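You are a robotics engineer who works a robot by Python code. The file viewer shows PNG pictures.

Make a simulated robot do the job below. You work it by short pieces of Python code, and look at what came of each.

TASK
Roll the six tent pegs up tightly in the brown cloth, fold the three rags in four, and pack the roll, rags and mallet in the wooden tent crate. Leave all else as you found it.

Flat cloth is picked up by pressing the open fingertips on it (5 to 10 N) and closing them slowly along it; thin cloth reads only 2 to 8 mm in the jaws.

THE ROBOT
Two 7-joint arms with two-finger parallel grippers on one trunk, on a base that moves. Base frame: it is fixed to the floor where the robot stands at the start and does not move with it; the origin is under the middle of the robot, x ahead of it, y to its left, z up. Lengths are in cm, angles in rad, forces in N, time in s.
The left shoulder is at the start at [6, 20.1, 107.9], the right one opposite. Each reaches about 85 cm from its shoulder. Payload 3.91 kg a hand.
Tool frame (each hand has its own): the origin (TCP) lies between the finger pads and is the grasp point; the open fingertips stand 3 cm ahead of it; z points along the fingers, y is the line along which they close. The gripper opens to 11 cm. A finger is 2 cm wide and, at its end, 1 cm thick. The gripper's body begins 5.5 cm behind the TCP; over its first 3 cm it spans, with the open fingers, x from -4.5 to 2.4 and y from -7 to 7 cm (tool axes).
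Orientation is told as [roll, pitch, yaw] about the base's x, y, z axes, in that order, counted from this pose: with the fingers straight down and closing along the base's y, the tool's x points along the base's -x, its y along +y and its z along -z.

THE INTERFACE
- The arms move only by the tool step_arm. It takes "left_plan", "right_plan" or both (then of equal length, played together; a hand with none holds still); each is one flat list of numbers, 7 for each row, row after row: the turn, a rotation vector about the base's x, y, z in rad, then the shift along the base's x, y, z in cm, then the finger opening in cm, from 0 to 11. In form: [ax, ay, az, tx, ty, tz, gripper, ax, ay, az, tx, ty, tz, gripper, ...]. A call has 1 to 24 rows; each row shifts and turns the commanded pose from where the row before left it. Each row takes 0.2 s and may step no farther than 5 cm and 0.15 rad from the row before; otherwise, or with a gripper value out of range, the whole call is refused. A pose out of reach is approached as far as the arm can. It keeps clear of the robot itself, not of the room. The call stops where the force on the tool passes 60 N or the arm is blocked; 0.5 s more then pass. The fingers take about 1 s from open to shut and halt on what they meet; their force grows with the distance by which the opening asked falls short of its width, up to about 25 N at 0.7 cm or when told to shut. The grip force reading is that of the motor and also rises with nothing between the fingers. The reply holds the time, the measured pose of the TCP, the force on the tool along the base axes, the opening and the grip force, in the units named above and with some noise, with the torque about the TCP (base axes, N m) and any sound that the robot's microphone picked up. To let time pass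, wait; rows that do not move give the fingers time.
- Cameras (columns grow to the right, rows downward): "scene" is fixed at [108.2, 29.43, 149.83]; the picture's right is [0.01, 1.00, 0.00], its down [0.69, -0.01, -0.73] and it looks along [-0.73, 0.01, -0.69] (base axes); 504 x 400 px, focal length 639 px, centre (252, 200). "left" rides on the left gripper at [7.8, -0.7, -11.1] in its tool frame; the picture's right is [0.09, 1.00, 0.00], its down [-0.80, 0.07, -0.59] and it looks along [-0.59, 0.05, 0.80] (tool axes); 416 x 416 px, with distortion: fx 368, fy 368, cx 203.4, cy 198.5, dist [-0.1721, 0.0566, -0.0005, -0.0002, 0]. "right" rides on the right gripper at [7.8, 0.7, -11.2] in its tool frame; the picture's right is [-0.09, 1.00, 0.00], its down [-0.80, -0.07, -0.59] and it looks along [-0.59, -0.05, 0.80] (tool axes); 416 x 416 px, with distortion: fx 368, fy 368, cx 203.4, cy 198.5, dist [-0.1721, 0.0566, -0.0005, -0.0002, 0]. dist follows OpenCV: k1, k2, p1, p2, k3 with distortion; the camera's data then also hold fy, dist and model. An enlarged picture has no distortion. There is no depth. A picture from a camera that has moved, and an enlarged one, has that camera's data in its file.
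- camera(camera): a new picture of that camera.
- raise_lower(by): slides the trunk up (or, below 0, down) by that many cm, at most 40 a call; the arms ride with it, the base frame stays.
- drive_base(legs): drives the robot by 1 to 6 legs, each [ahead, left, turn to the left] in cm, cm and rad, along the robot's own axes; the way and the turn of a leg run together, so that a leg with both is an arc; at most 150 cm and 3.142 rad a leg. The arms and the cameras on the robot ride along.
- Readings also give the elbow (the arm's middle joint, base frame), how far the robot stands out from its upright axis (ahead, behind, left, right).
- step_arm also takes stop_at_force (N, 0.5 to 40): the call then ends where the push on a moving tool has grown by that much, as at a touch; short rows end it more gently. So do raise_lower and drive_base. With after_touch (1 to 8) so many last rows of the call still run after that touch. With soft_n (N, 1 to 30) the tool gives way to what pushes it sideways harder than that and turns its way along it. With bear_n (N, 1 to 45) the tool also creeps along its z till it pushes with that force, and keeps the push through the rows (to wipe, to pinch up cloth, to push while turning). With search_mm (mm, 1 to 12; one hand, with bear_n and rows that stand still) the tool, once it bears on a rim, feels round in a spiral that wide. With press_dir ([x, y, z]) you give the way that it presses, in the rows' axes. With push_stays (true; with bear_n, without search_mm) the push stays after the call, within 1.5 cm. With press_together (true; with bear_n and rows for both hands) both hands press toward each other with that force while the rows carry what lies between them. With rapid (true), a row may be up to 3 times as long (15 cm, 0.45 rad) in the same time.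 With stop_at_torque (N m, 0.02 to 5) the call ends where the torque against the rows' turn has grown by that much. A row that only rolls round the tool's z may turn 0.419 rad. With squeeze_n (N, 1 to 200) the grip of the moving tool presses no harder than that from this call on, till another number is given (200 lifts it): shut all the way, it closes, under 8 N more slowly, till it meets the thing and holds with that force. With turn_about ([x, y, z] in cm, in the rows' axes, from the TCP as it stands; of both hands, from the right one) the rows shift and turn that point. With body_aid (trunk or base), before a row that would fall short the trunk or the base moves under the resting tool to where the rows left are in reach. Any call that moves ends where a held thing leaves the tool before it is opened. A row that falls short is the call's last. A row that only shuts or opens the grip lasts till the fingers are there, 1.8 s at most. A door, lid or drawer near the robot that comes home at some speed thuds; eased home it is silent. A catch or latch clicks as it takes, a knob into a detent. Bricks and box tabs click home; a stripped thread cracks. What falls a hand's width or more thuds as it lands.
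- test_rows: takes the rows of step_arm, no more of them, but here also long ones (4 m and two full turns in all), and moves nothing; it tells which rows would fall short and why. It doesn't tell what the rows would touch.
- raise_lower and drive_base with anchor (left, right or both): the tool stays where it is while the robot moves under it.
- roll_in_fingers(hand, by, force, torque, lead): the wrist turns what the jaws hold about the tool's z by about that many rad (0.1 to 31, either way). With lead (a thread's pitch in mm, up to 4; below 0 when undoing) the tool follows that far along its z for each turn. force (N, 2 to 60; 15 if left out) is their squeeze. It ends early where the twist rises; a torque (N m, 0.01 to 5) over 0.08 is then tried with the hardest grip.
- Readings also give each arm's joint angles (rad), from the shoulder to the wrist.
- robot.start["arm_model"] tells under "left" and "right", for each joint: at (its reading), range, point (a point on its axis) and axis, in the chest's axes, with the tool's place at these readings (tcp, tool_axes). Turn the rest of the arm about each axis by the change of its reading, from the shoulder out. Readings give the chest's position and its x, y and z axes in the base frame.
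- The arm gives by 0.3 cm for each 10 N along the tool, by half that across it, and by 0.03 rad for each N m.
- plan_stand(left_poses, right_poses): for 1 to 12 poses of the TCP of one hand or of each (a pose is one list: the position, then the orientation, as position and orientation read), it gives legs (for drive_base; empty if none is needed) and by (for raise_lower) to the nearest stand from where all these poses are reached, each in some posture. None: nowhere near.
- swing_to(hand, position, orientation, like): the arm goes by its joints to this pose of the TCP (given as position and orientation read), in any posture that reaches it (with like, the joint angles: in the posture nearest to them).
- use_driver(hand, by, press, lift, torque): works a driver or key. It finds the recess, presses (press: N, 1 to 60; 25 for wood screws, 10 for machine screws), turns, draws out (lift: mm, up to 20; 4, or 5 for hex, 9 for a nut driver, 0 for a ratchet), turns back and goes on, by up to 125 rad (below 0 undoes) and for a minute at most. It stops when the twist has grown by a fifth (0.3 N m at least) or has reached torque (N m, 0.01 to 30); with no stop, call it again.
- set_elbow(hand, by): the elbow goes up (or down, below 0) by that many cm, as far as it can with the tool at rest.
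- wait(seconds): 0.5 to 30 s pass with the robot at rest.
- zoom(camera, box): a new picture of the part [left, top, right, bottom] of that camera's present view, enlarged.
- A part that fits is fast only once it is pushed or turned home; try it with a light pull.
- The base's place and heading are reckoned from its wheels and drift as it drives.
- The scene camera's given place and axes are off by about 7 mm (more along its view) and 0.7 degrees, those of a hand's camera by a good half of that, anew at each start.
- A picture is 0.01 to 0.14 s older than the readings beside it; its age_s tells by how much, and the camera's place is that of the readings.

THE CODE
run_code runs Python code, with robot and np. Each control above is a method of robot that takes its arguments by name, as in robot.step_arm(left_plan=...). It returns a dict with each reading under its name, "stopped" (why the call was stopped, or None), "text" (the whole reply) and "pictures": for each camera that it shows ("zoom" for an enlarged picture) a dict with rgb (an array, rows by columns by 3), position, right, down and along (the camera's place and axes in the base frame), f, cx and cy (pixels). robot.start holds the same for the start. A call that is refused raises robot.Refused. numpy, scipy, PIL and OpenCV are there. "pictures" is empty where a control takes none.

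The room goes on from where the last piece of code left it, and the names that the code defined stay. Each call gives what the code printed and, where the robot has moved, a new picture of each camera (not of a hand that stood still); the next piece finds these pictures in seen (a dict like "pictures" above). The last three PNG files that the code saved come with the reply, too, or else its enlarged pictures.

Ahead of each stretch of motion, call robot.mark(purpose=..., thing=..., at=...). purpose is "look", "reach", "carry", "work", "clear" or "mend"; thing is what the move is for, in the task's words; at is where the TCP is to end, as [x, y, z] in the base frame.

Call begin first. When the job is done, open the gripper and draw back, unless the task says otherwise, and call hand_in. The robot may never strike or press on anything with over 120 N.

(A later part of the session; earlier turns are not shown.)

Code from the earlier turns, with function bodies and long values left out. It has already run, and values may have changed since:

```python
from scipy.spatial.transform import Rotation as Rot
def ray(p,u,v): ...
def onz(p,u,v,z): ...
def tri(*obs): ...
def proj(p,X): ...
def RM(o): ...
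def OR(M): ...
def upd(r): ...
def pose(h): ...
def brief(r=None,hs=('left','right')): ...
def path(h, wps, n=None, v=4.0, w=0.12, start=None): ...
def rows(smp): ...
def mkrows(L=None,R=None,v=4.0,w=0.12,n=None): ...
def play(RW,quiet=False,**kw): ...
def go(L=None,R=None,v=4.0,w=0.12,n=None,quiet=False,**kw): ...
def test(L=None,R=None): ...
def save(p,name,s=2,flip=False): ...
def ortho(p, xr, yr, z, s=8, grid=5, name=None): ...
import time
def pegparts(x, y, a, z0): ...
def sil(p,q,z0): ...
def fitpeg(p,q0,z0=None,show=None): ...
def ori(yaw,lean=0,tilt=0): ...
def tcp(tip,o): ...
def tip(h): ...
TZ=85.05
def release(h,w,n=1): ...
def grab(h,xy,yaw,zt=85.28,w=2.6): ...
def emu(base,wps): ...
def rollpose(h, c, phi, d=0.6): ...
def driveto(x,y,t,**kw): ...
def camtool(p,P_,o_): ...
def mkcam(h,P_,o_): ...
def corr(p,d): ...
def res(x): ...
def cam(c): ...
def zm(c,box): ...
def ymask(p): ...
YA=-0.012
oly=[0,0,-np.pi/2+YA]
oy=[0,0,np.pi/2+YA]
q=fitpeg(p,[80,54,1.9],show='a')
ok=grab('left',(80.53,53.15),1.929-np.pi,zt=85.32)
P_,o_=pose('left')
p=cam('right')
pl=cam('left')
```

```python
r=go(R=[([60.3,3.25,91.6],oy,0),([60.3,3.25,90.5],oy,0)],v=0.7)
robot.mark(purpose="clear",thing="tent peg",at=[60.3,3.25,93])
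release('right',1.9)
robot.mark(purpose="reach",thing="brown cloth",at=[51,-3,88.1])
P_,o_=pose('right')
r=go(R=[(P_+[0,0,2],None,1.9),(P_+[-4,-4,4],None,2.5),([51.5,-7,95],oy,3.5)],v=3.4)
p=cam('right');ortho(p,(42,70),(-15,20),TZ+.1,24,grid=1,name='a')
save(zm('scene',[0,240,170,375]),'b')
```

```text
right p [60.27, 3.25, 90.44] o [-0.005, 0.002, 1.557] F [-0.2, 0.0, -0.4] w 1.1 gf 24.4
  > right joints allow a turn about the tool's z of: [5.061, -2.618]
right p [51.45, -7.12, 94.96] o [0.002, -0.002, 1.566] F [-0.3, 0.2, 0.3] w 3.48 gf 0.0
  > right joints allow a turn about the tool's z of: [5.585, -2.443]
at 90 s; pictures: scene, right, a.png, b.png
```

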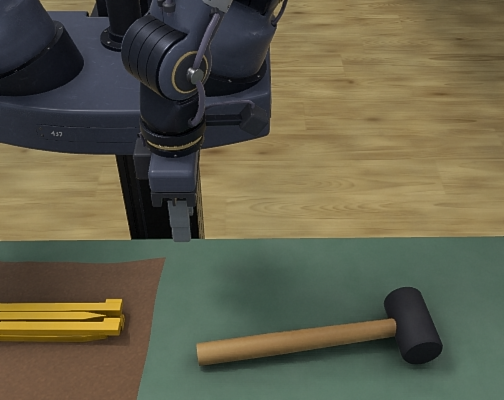

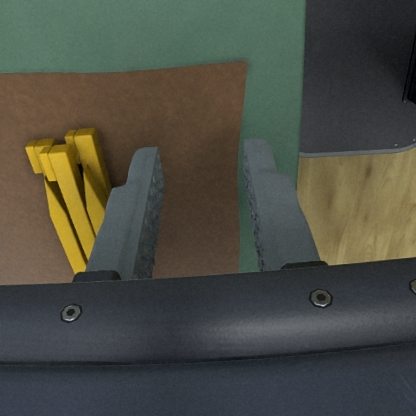

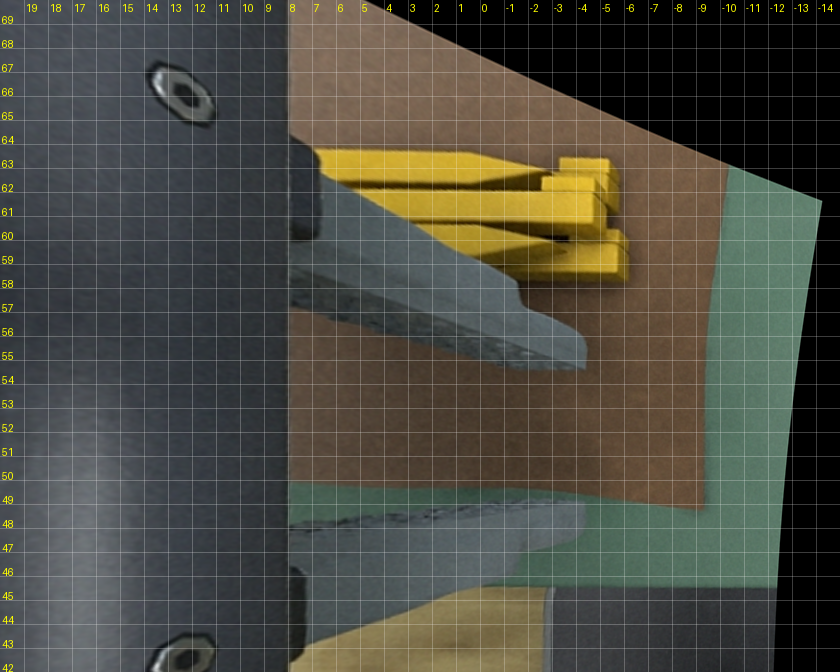

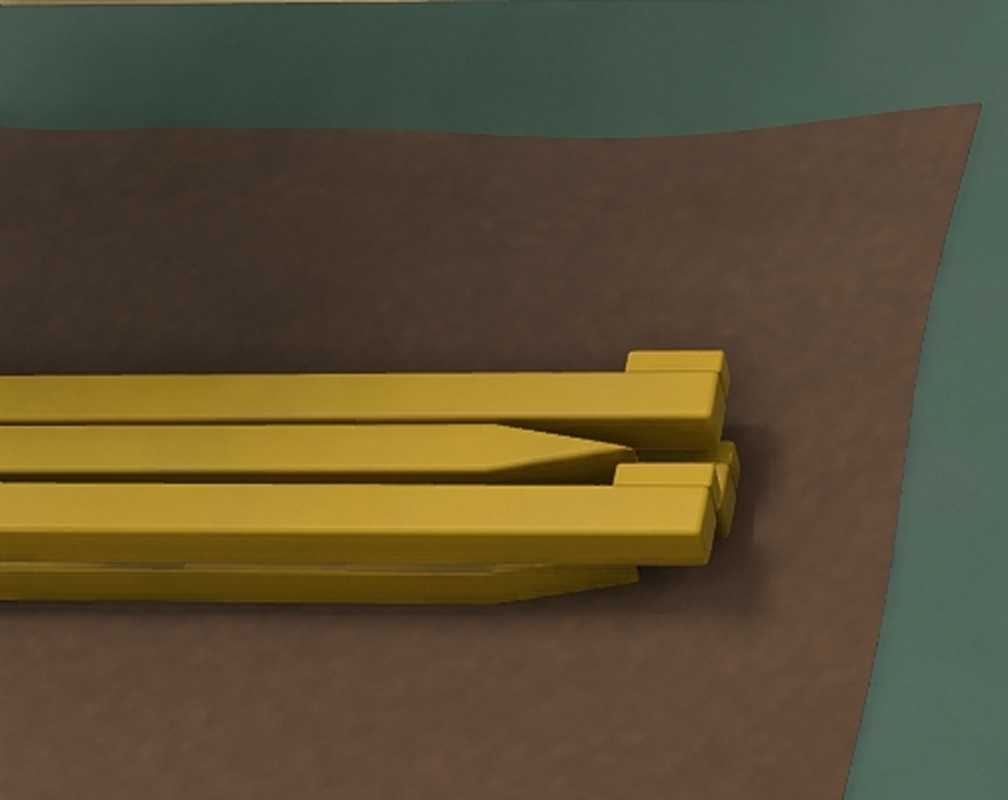

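```python
def pinch(shift,w0,N=7,pre=4,step=0.38):
    # shift: {hand: total xy shift while closing}
    n=int(np.floor(w0/step));ws=list(np.linspace(w0,0,n+1)[1:]);RW={}
    for h,s_ in shift.items():
        rw=[[0,0,0,0,0,0,w0] for _ in range(pre)]
        for i,w in enumerate(ws+[0,0]):
            a=1/n if 1<=i<=n else 0
            rw.append([0,0,0,s_[0]*a,s_[1]*a,0,w])
        RW[h]=rw
    return play(RW,bear_n=N)
robot.mark(purpose="reach",thing="brown cloth",at=[51.8,11.5,88.2])
r=go(L=[([51.8,12,91],oly,3),([51.8,11.5,88.3],oly,3)],R=[([51.5,-2.8,91],oy,3),([51.5,-2.5,88.3],oy,3)],v=2.6)
robot.mark(purpose="work",thing="brown cloth",at=[53.1,11.5,88.2])
t0=time.time()
r=pinch({'left':(1.3,0),'right':(1.3,0)},3.0)
print(time.time()-t0)
save(zm('left',[120,50,300,230]),'a');save(zm('right',[110,70,290,250]),'c');save(zm('scene',[0,220,190,370]),'b')
```

```text
left p [51.76, 11.49, 88.32] o [0.0, 0.0, -1.585] F [0.3, 0.1, 0.0] w 2.9 gf 0.1
right p [51.49, -2.47, 88.34] o [-0.002, 0.0, 1.555] F [-0.3, 0.0, 0.1] w 2.9 gf 0.0
  > left joints allow a turn about the tool's z of: [2.967, -4.887]
  > right joints allow a turn about the tool's z of: [5.411, -2.793]
left p [53.11, 11.39, 88.13] o [-0.002, -0.003, -1.586] F [-0.8, -2.4, 5.2] w 0.23 gf 2.3
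right p [52.89, -2.39, 88.12] o [-0.002, -0.003, 1.552] F [-2.0, 1.9, 7.6] w 0.84 gf 13.1
  > left joints allow a turn about the tool's z of: [2.967, -4.887]
  > right joints allow a turn about the tool's z of: [5.411, -2.793]
21.633125066757202
at 95 s; pictures: scene, right, left, a.png, c.png, b.png
```

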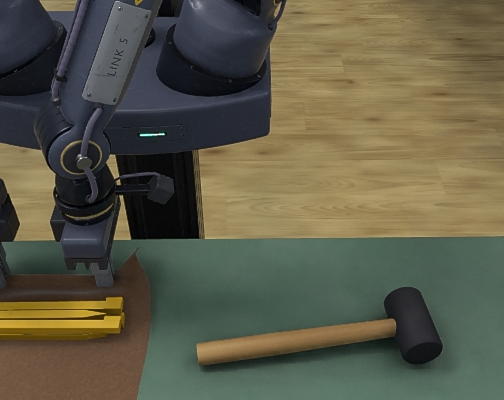

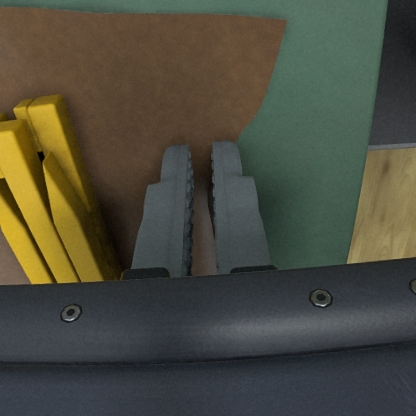

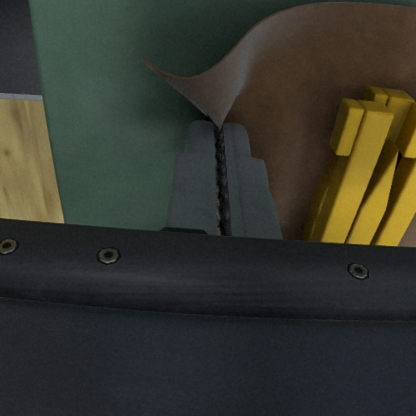

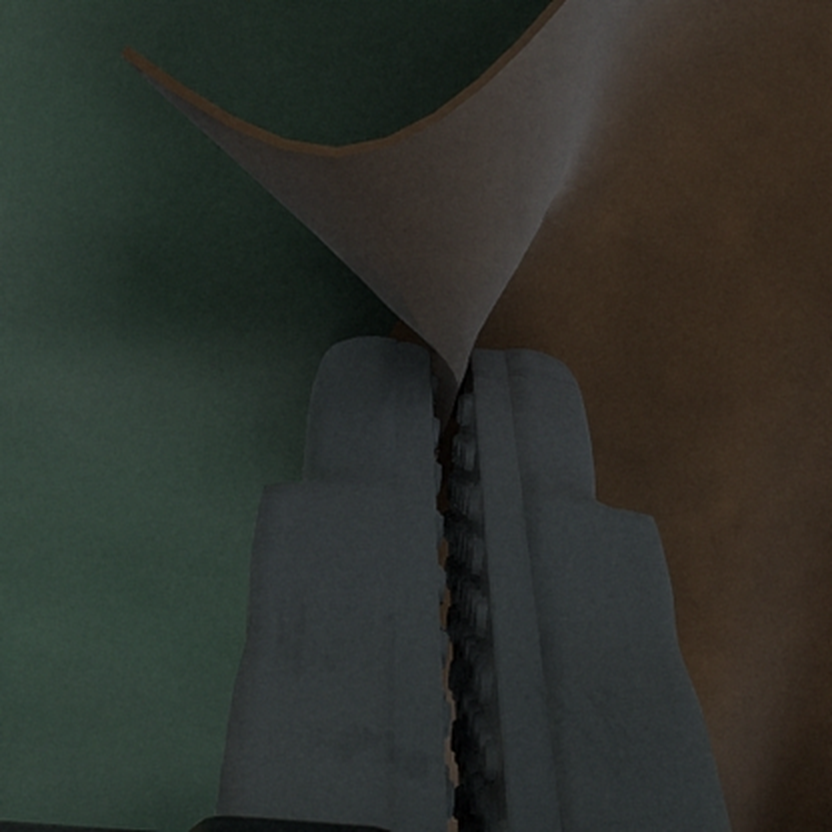

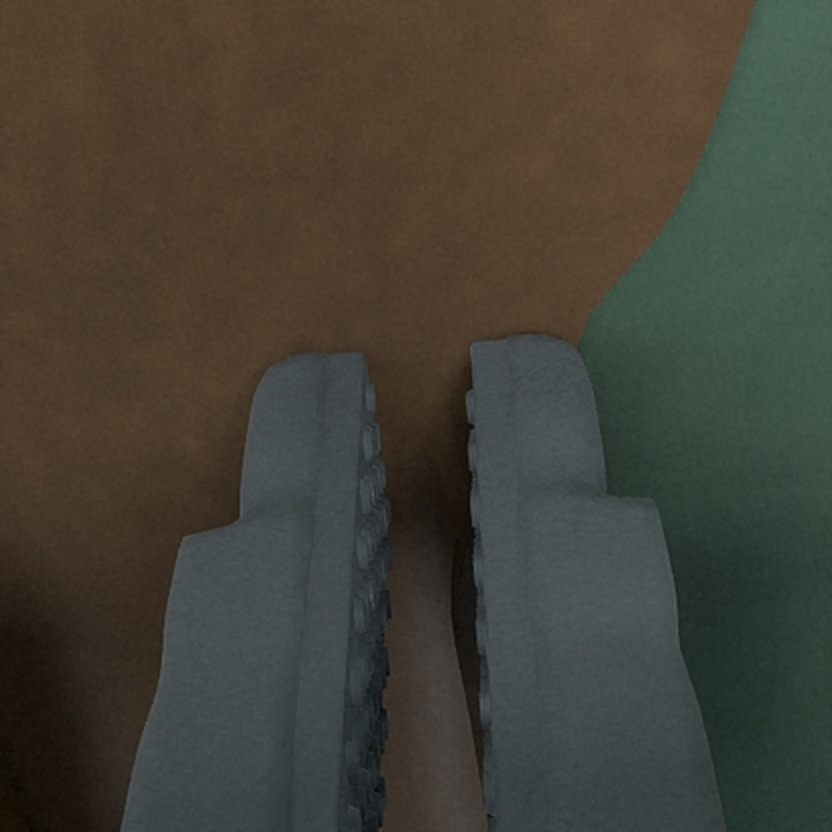

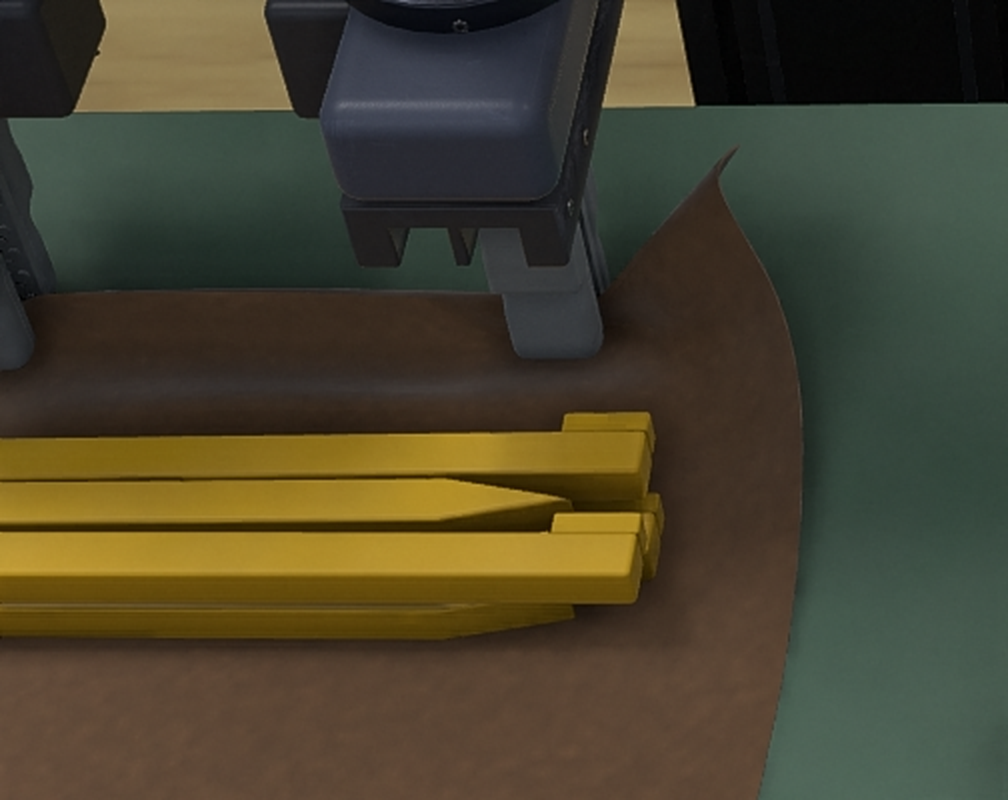

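```python
r=upd(robot.wait(seconds=0.5));brief(r)
save(zm('right',[130,110,270,250]),'c',2)
```

```text
left p [53.11, 11.39, 88.13] o [-0.002, -0.003, -1.586] F [-1.1, -2.4, 6.5] w 0.23 gf 2.2
right p [52.89, -2.4, 88.12] o [-0.002, -0.003, 1.552] F [-1.7, 2.0, 7.4] w 0.84 gf 13.5
at 95 s; pictures: scene, c.png
```

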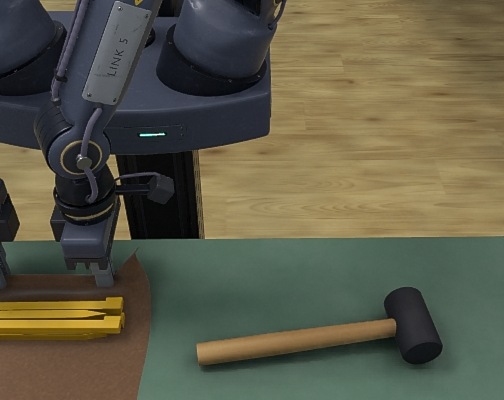

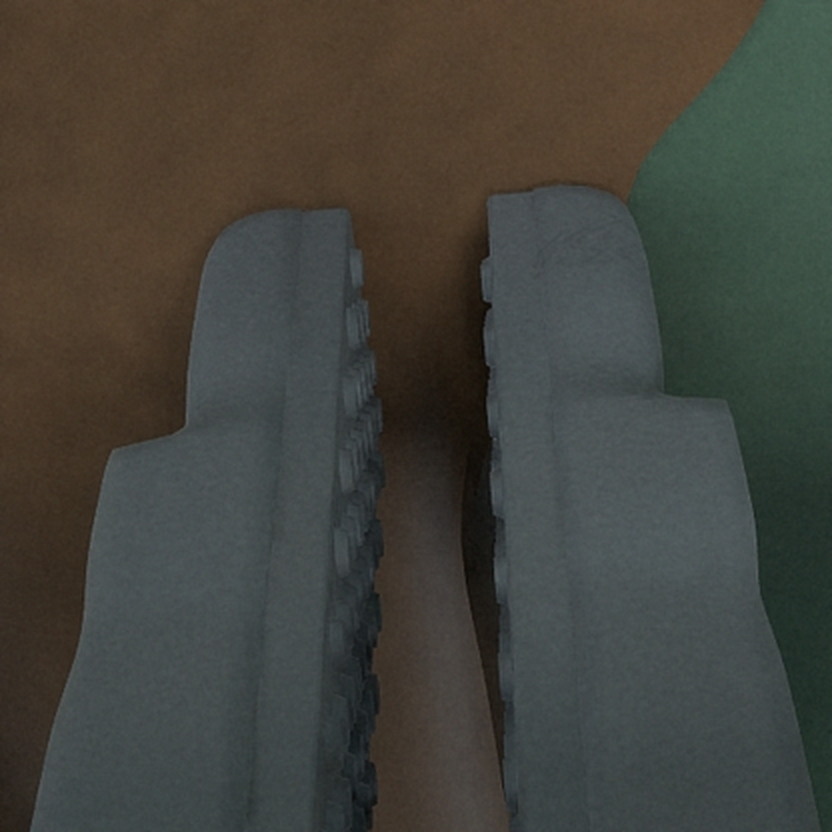

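```python
r=play({'left':[[0,0,0,0,0,0,0]],'right':[[0,0,0,0,0,0,0]]})
save(zm('right',[130,110,270,250]),'c',2);save(zm('left',[120,50,300,230]),'a')
```

```text
left p [53.11, 11.39, 88.13] o [-0.002, -0.003, -1.586] F [-1.1, -2.4, 6.3] w 0.23 gf 3.2
right p [52.89, -2.4, 88.12] o [-0.002, -0.003, 1.552] F [-1.7, 2.1, 7.5] w 0.84 gf 13.4
  > left joints allow a turn about the tool's z of: [2.967, -4.887]
  > right joints allow a turn about the tool's z of: [5.411, -2.793]
at 96 s; pictures: scene, c.png, a.png
```

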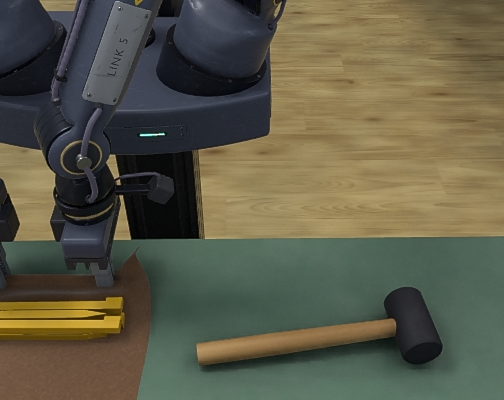

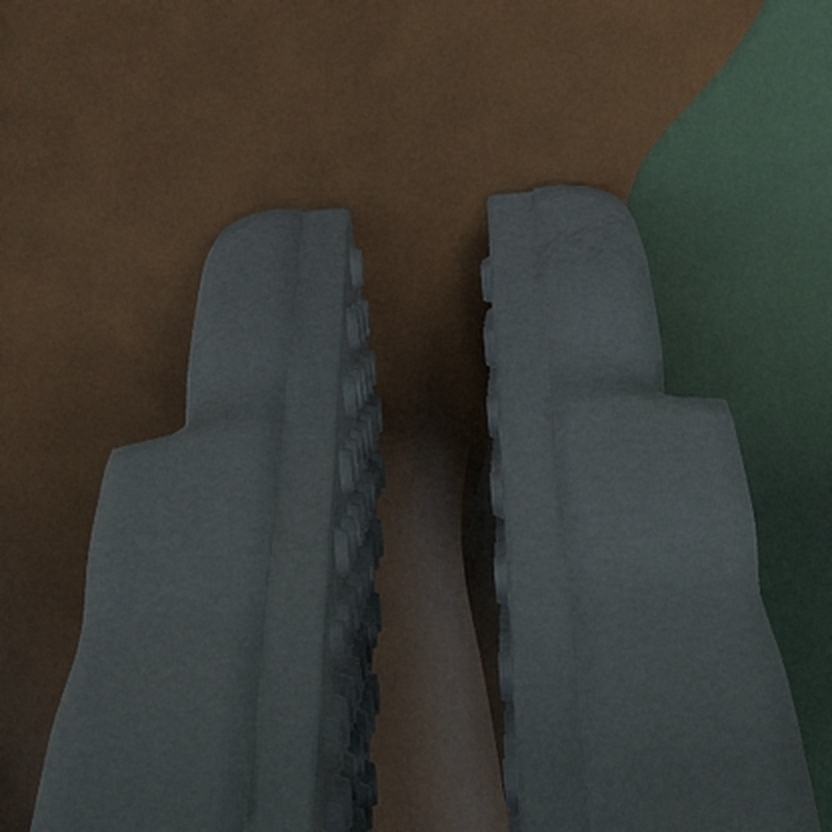

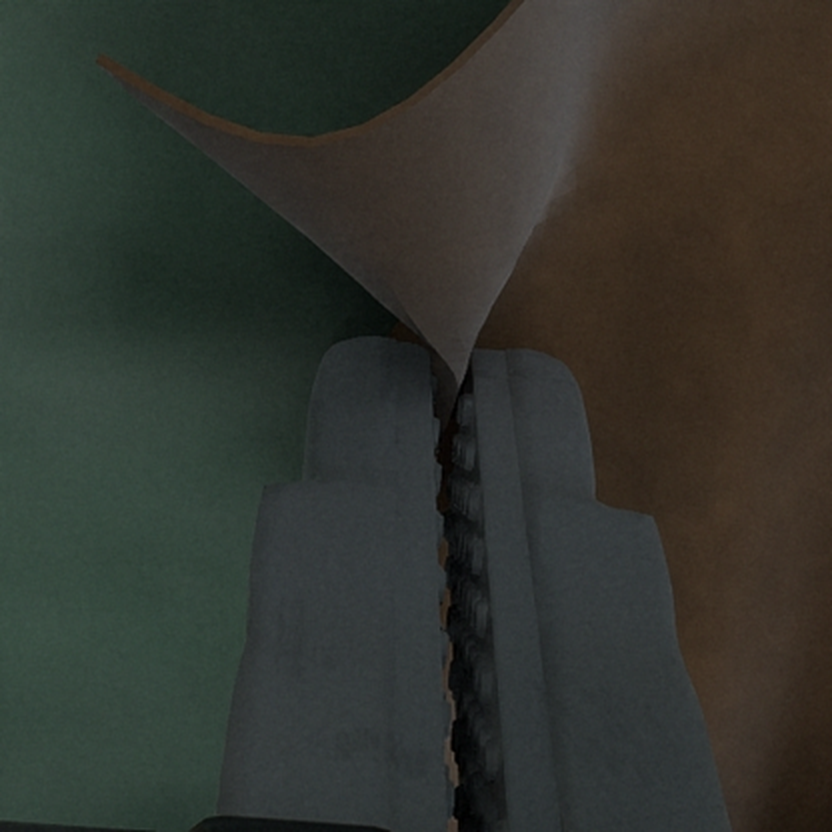

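```python
def hp(h,xz,y,phi,yaw=0.0):
    # fingertip at (x,y,z); hand leaning by phi toward +x; closing along x
    M=Rot.from_euler('z',yaw).as_matrix()@Rot.from_euler('y',phi).as_matrix()@RM([0,0,np.pi/2 if h=='right' else -np.pi/2])
    return np.array([xz[0],y,xz[1]])-3*M[:,2],OR(M)
YL,YR=11.5,-2.5
def both(seq,dxl=0.1,dxr=-0.1,**kw):
    return go(L=[(*hp('left',(x+dxl,z),YL,ph,YA),g) for x,z,ph,g in seq],R=[(*hp('right',(x+dxr,z),YR,ph,YA),g) for x,z,ph,g in seq],**kw)
def look(l=[90,20,330,260],r_=[90,40,330,280],s_=[0,220,190,370]):
    global ZL,ZR,ZS
    ZL=zm('left',l);ZR=zm('right',r_);ZS=zm('scene',s_)
    save(ZL,'a');save(ZR,'c');save(ZS,'b')
robot.mark(purpose="work",thing="brown cloth",at=[62.5,11.5,90.6])
r=both([(53.3,86.8,0.05,0),(54.3,88.3,0.15,0)],v=0.7,w=0.06)
look([0,0,416,416],[0,0,416,416])
```

```text
left p [54.05, 11.61, 90.1] o [-0.089, 0.0, -1.579] F [0.0, -0.1, 0.0] w 0.23 gf 2.4
right p [53.87, -2.62, 90.09] o [0.087, 0.0, 1.56] F [0.1, 0.1, 0.2] w 0.0 gf 19.3
STOPPED: stopped in row 5 (right hand): the held thing left the tool; the commanded pose is now the measured one
  > left joints allow a turn about the tool's z of: [2.793, -4.887]
  > right joints allow a turn about the tool's z of: [5.236, -2.618]
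  > stopped in row 5 (right hand): the held thing left the tool; the commanded pose is now the measured one
at 97 s; pictures: scene, right, left, a.png, c.png, b.png
```

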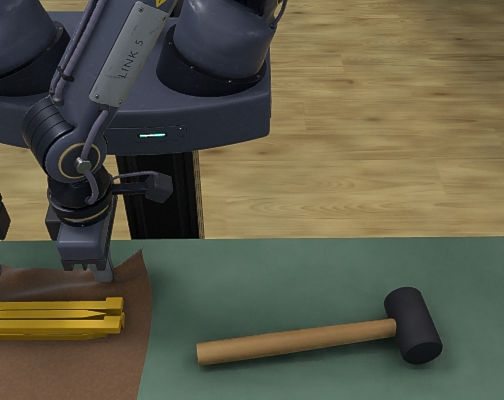

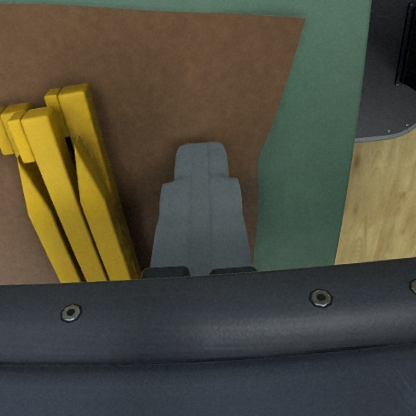

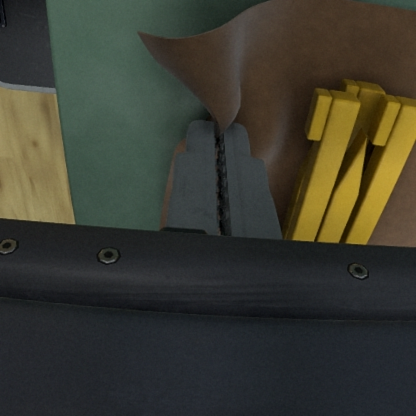

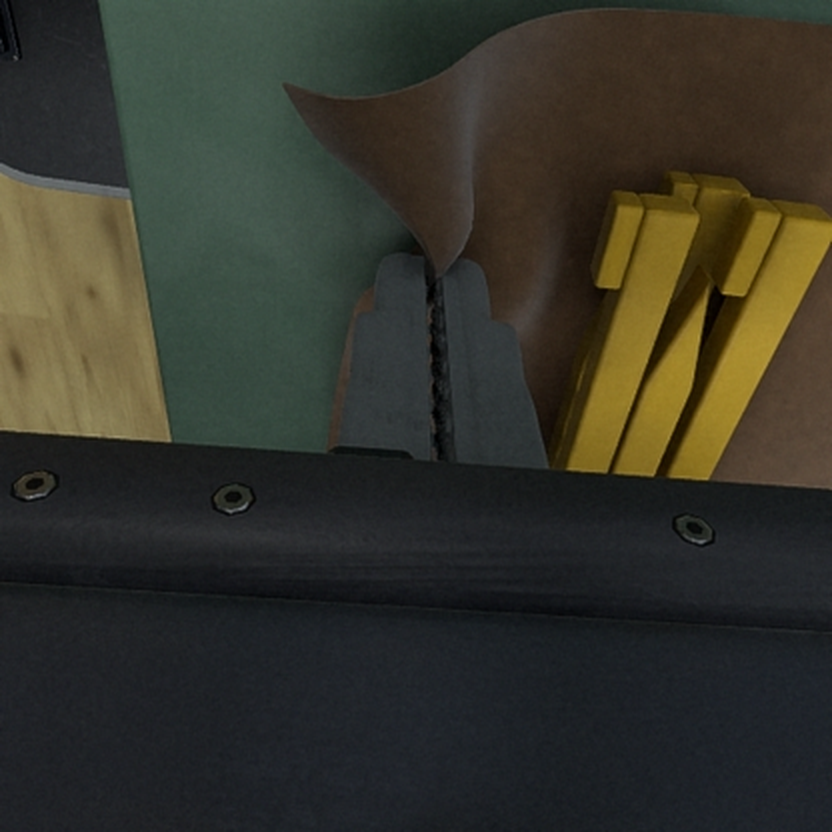

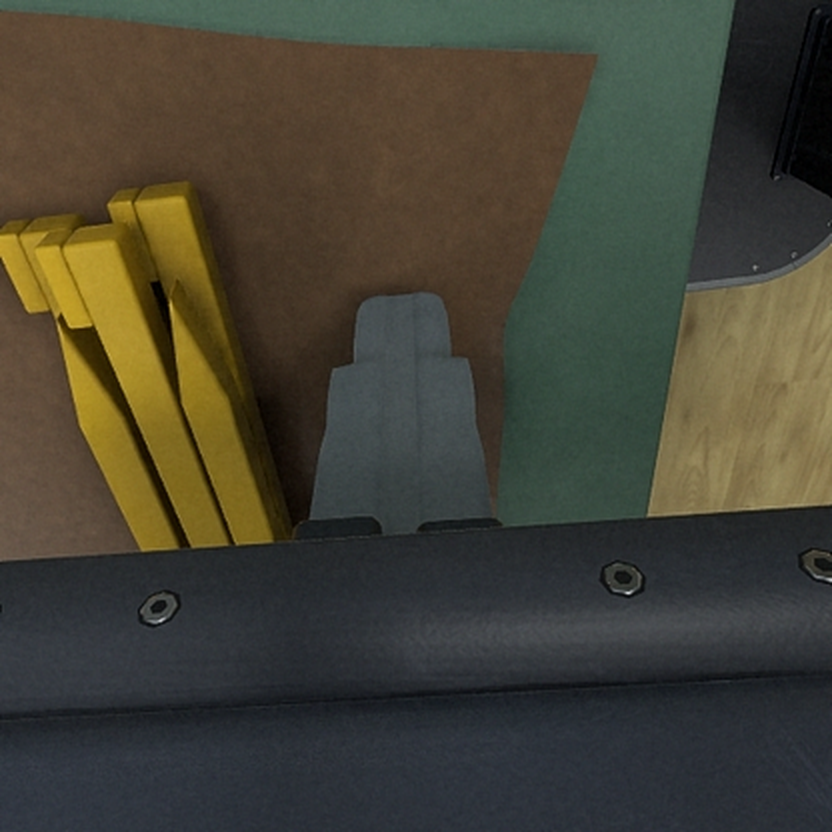

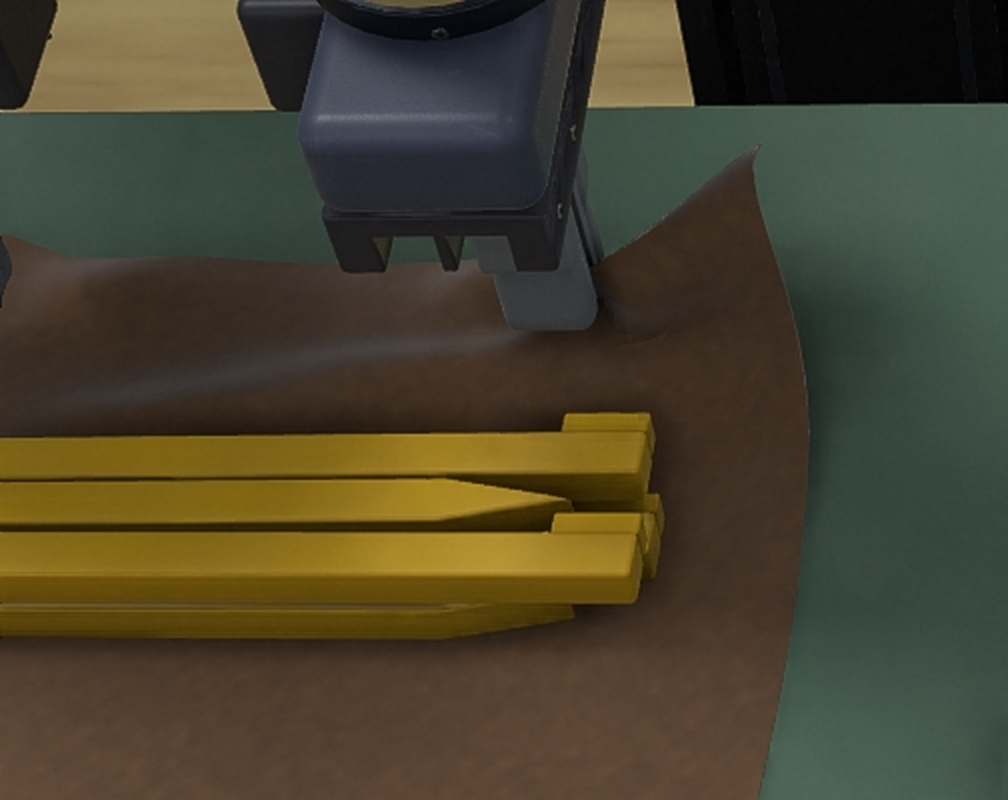

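```python
ortho(ZR,(44,66),(-12,12),TZ+.1,32,grid=1,name='a')
print(tip('left'),tip('right'))
save(zm('scene',[0,245,100,325]),'b')
```

```text
[53.783 11.612 87.112] [53.609 -2.617 87.101]
at 97 s; pictures: a.png, b.png
```

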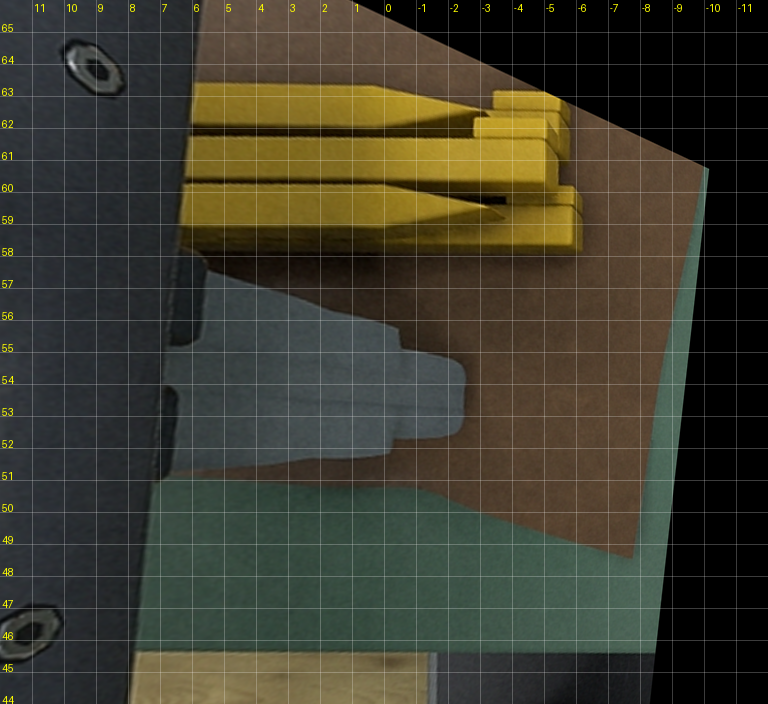

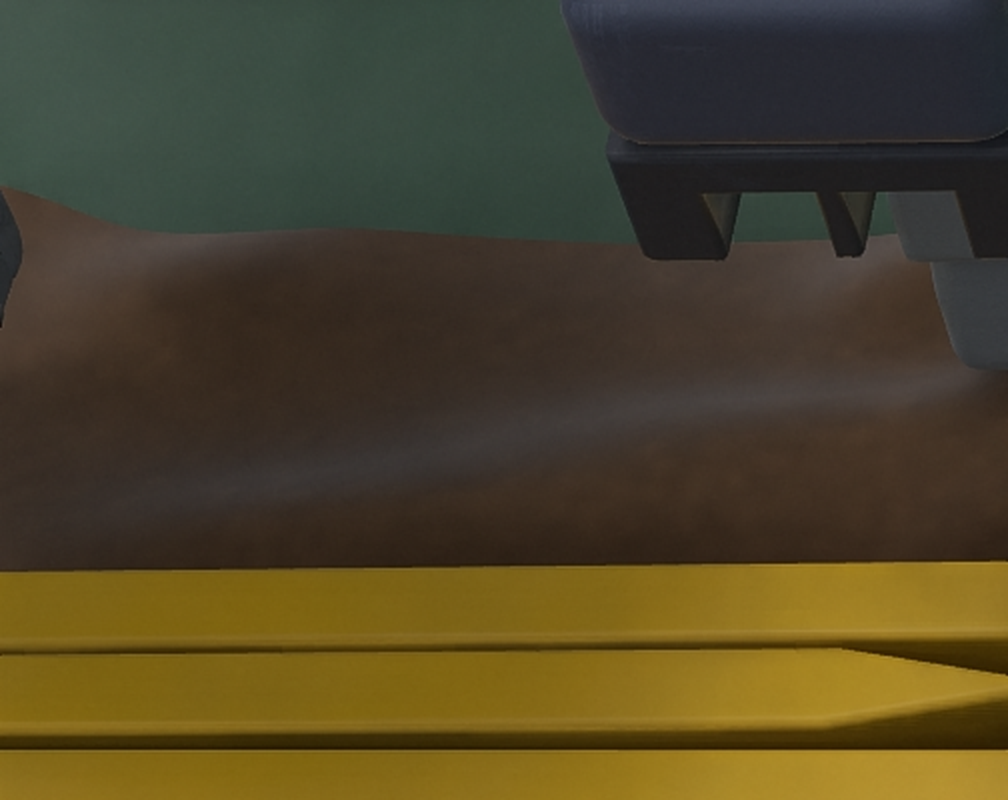

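```python
robot.mark(purpose="mend",thing="brown cloth",at=[54.2,-2.5,88.2])
r=go(R=[([53.2,-2.5,90.2],oy,4.2),([52.7,-2.5,89.6],oy,4.2)],n=4,quiet=True)
r=go(R=[([52.7,-2.5,88.3],oy,4.2)],v=0.6)
save(zm('right',[90,40,330,280]),'a')
r=pinch({'right':(1.4,0)},4.2,N=6,pre=3)
save(zm('right',[110,70,290,250]),'c');save(zm('scene',[0,220,190,370]),'b')
```

```text
right p [52.75, -2.52, 88.28] o [-0.003, -0.002, 1.562] F [-0.4, 0.0, 0.2] w 4.18 gf 0.1
  > right joints allow a turn about the tool's z of: [5.411, -2.793]
right p [54.1, -2.47, 88.11] o [0.0, 0.0, 1.557] F [-1.5, 0.5, 7.2] w 0.23 gf 12.1
  > right joints allow a turn about the tool's z of: [5.411, -2.618]
at 103 s; pictures: scene, right, a.png, c.png, b.png
```

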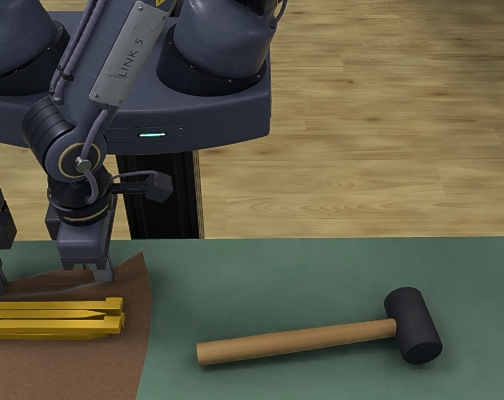

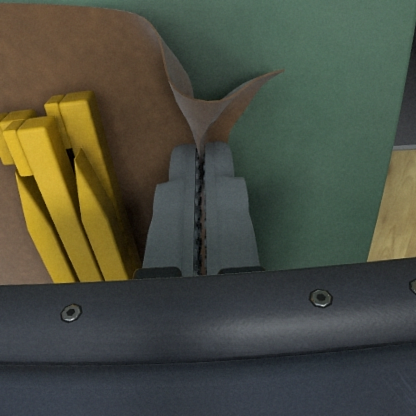

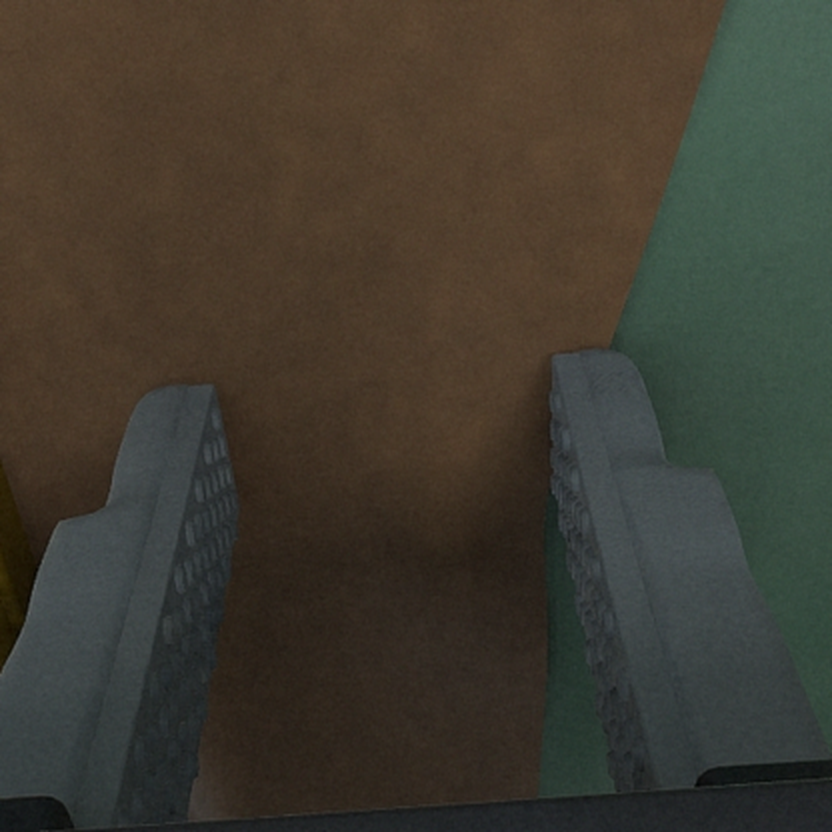

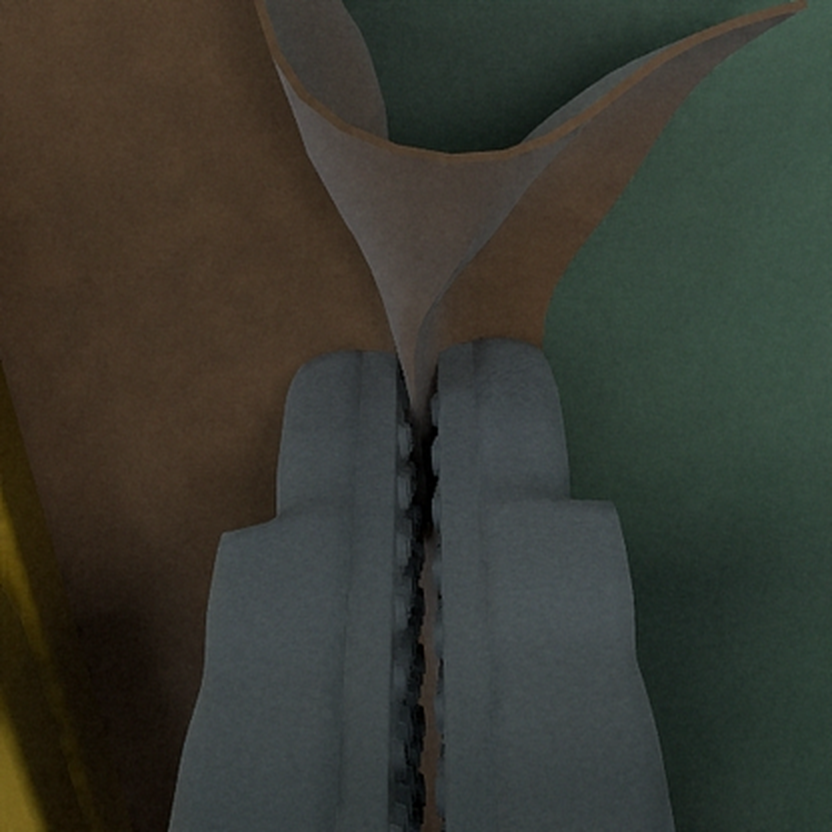

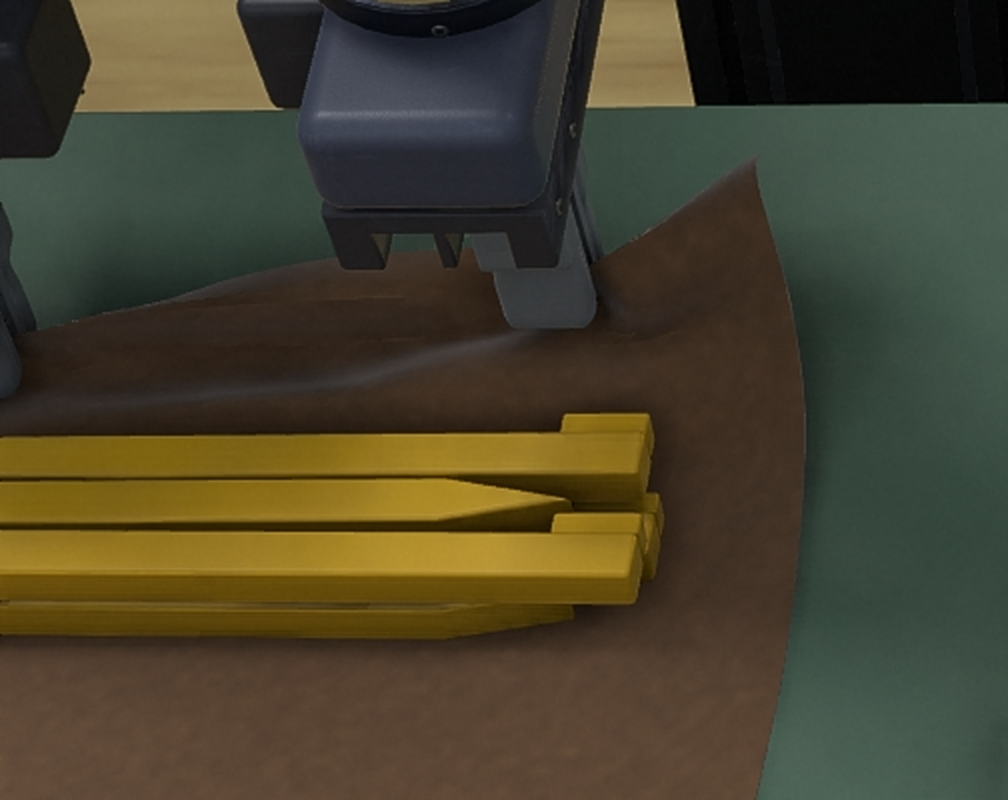

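```python
def two(sl,sr,**kw):
    return go(L=[(*hp('left',(x,z),YL,ph,YA),g) for x,z,ph,g in sl],R=[(*hp('right',(x,z),YR,ph,YA),g) for x,z,ph,g in sr],**kw)
robot.mark(purpose="work",thing="brown cloth",at=[63,11.5,90.6])
r=two([(54.3,87.9,0.14,0),(55.3,88.8,0.25,0),(57,89.5,0.42,0),(59,89.5,0.62,0),(60.9,88.5,0.8,0)],
      [(54.4,86.2,0.05,0),(55.1,87.3,0.18,0),(56.5,88.5,0.38,0),(58.2,89.0,0.6,0),(59.9,88.4,0.8,0)],v=0.9,w=0.07)
look([0,0,416,416],[0,0,416,416])
```

```text
left p [63.09, 11.51, 90.58] o [-0.799, -0.002, -1.581] F [-1.6, 0.2, -0.3] w 0.23 gf 2.9
right p [62.17, -2.51, 90.31] o [0.801, 0.005, 1.557] F [-0.6, 0.1, 2.9] w 0.2 gf 11.8
  > left joints allow a turn about the tool's z of: [2.094, -4.538]
  > right joints allow a turn about the tool's z of: [4.887, -2.094]
at 106 s; pictures: scene, right, left, a.png, c.png, b.png
```

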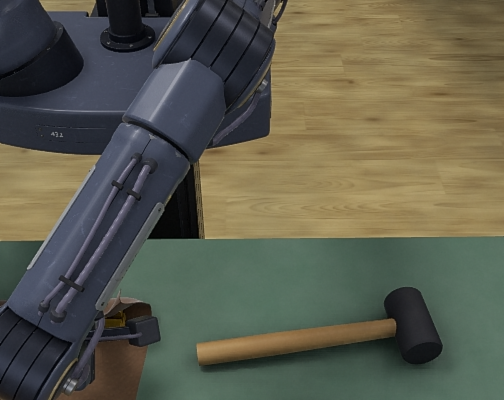

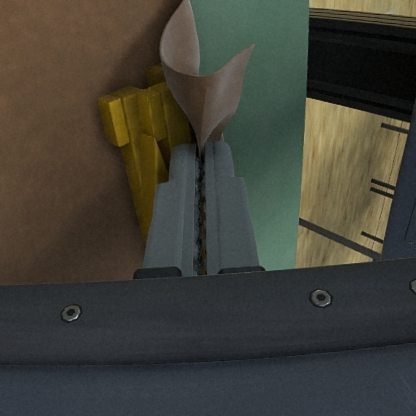

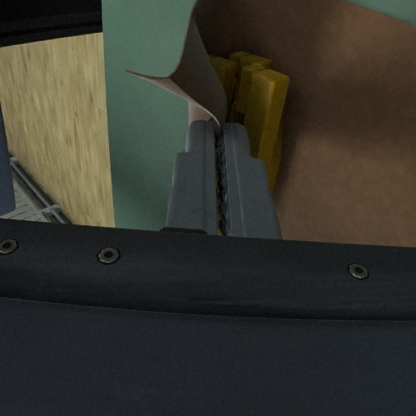

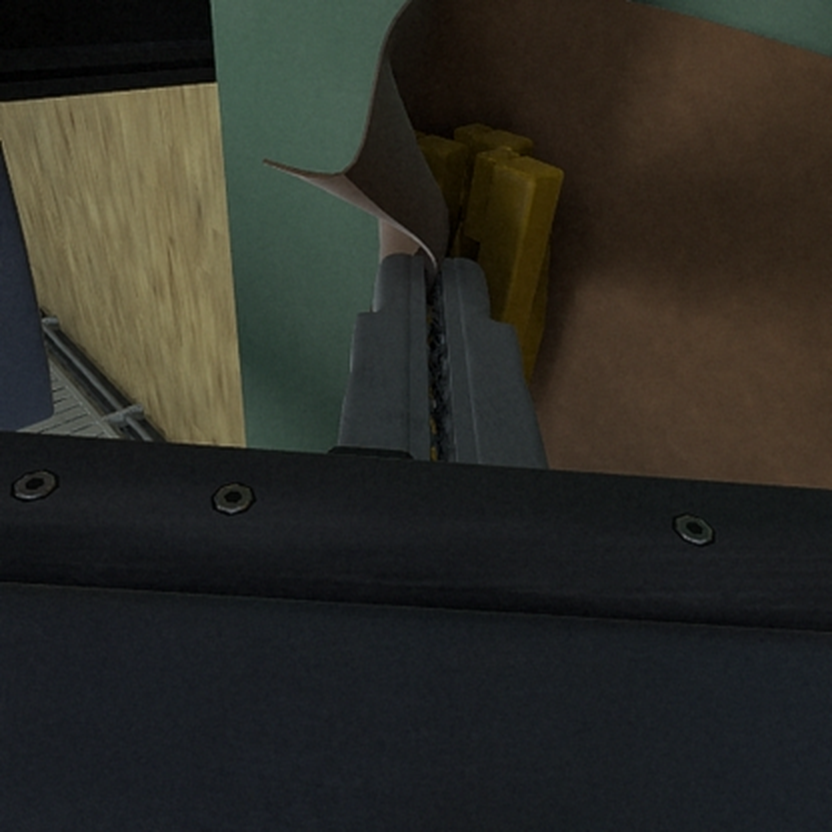

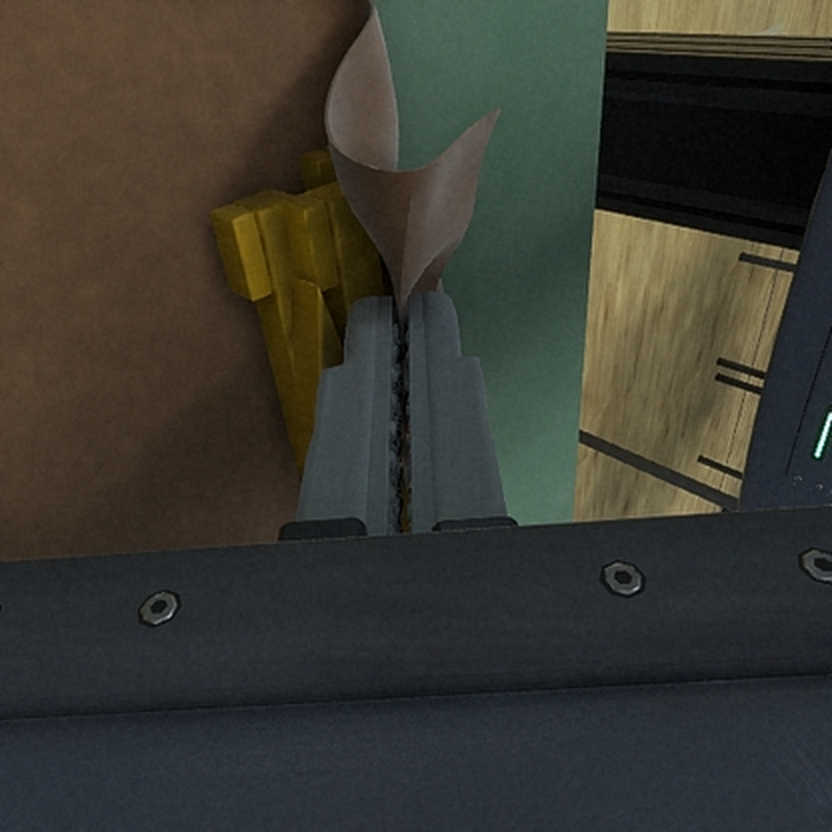

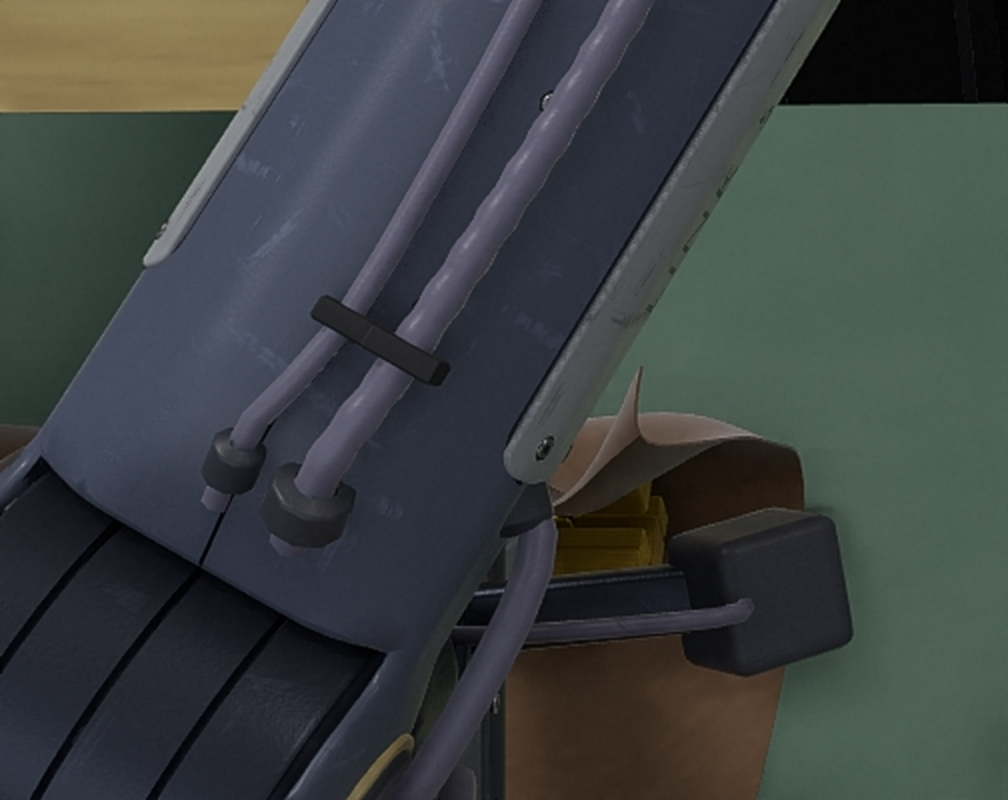

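```python
def one(h,seq,y=None,**kw):
    y=(YL if h=='left' else YR) if y is None else y
    return go(**{h[0].upper():[(*hp(h,(x,z),y,ph,YA),g) for x,z,ph,g in seq]},**kw)
robot.mark(purpose="work",thing="brown cloth",at=[64,11.5,91.1])
r=one('left',[(60.4,89.1,0.76,1.6)],n=3,quiet=True)
pa=zm('left',[0,0,416,416])
r=one('left',[(61.5,88.8,0.42,2.4),(64.0,88.1,0.0,2.4)],v=0.8,w=0.09)
look([0,0,416,416],[0,0,416,416]);save(pa,'c')
```

```text
left p [64.05, 11.45, 91.11] o [0.003, 0.002, -1.583] F [0.0, 0.0, 0.2] w 2.38 gf 0.1
  > left joints allow a turn about the tool's z of: [2.618, -4.887]
at 110 s; pictures: scene, left, a.png, b.png, c.png
```

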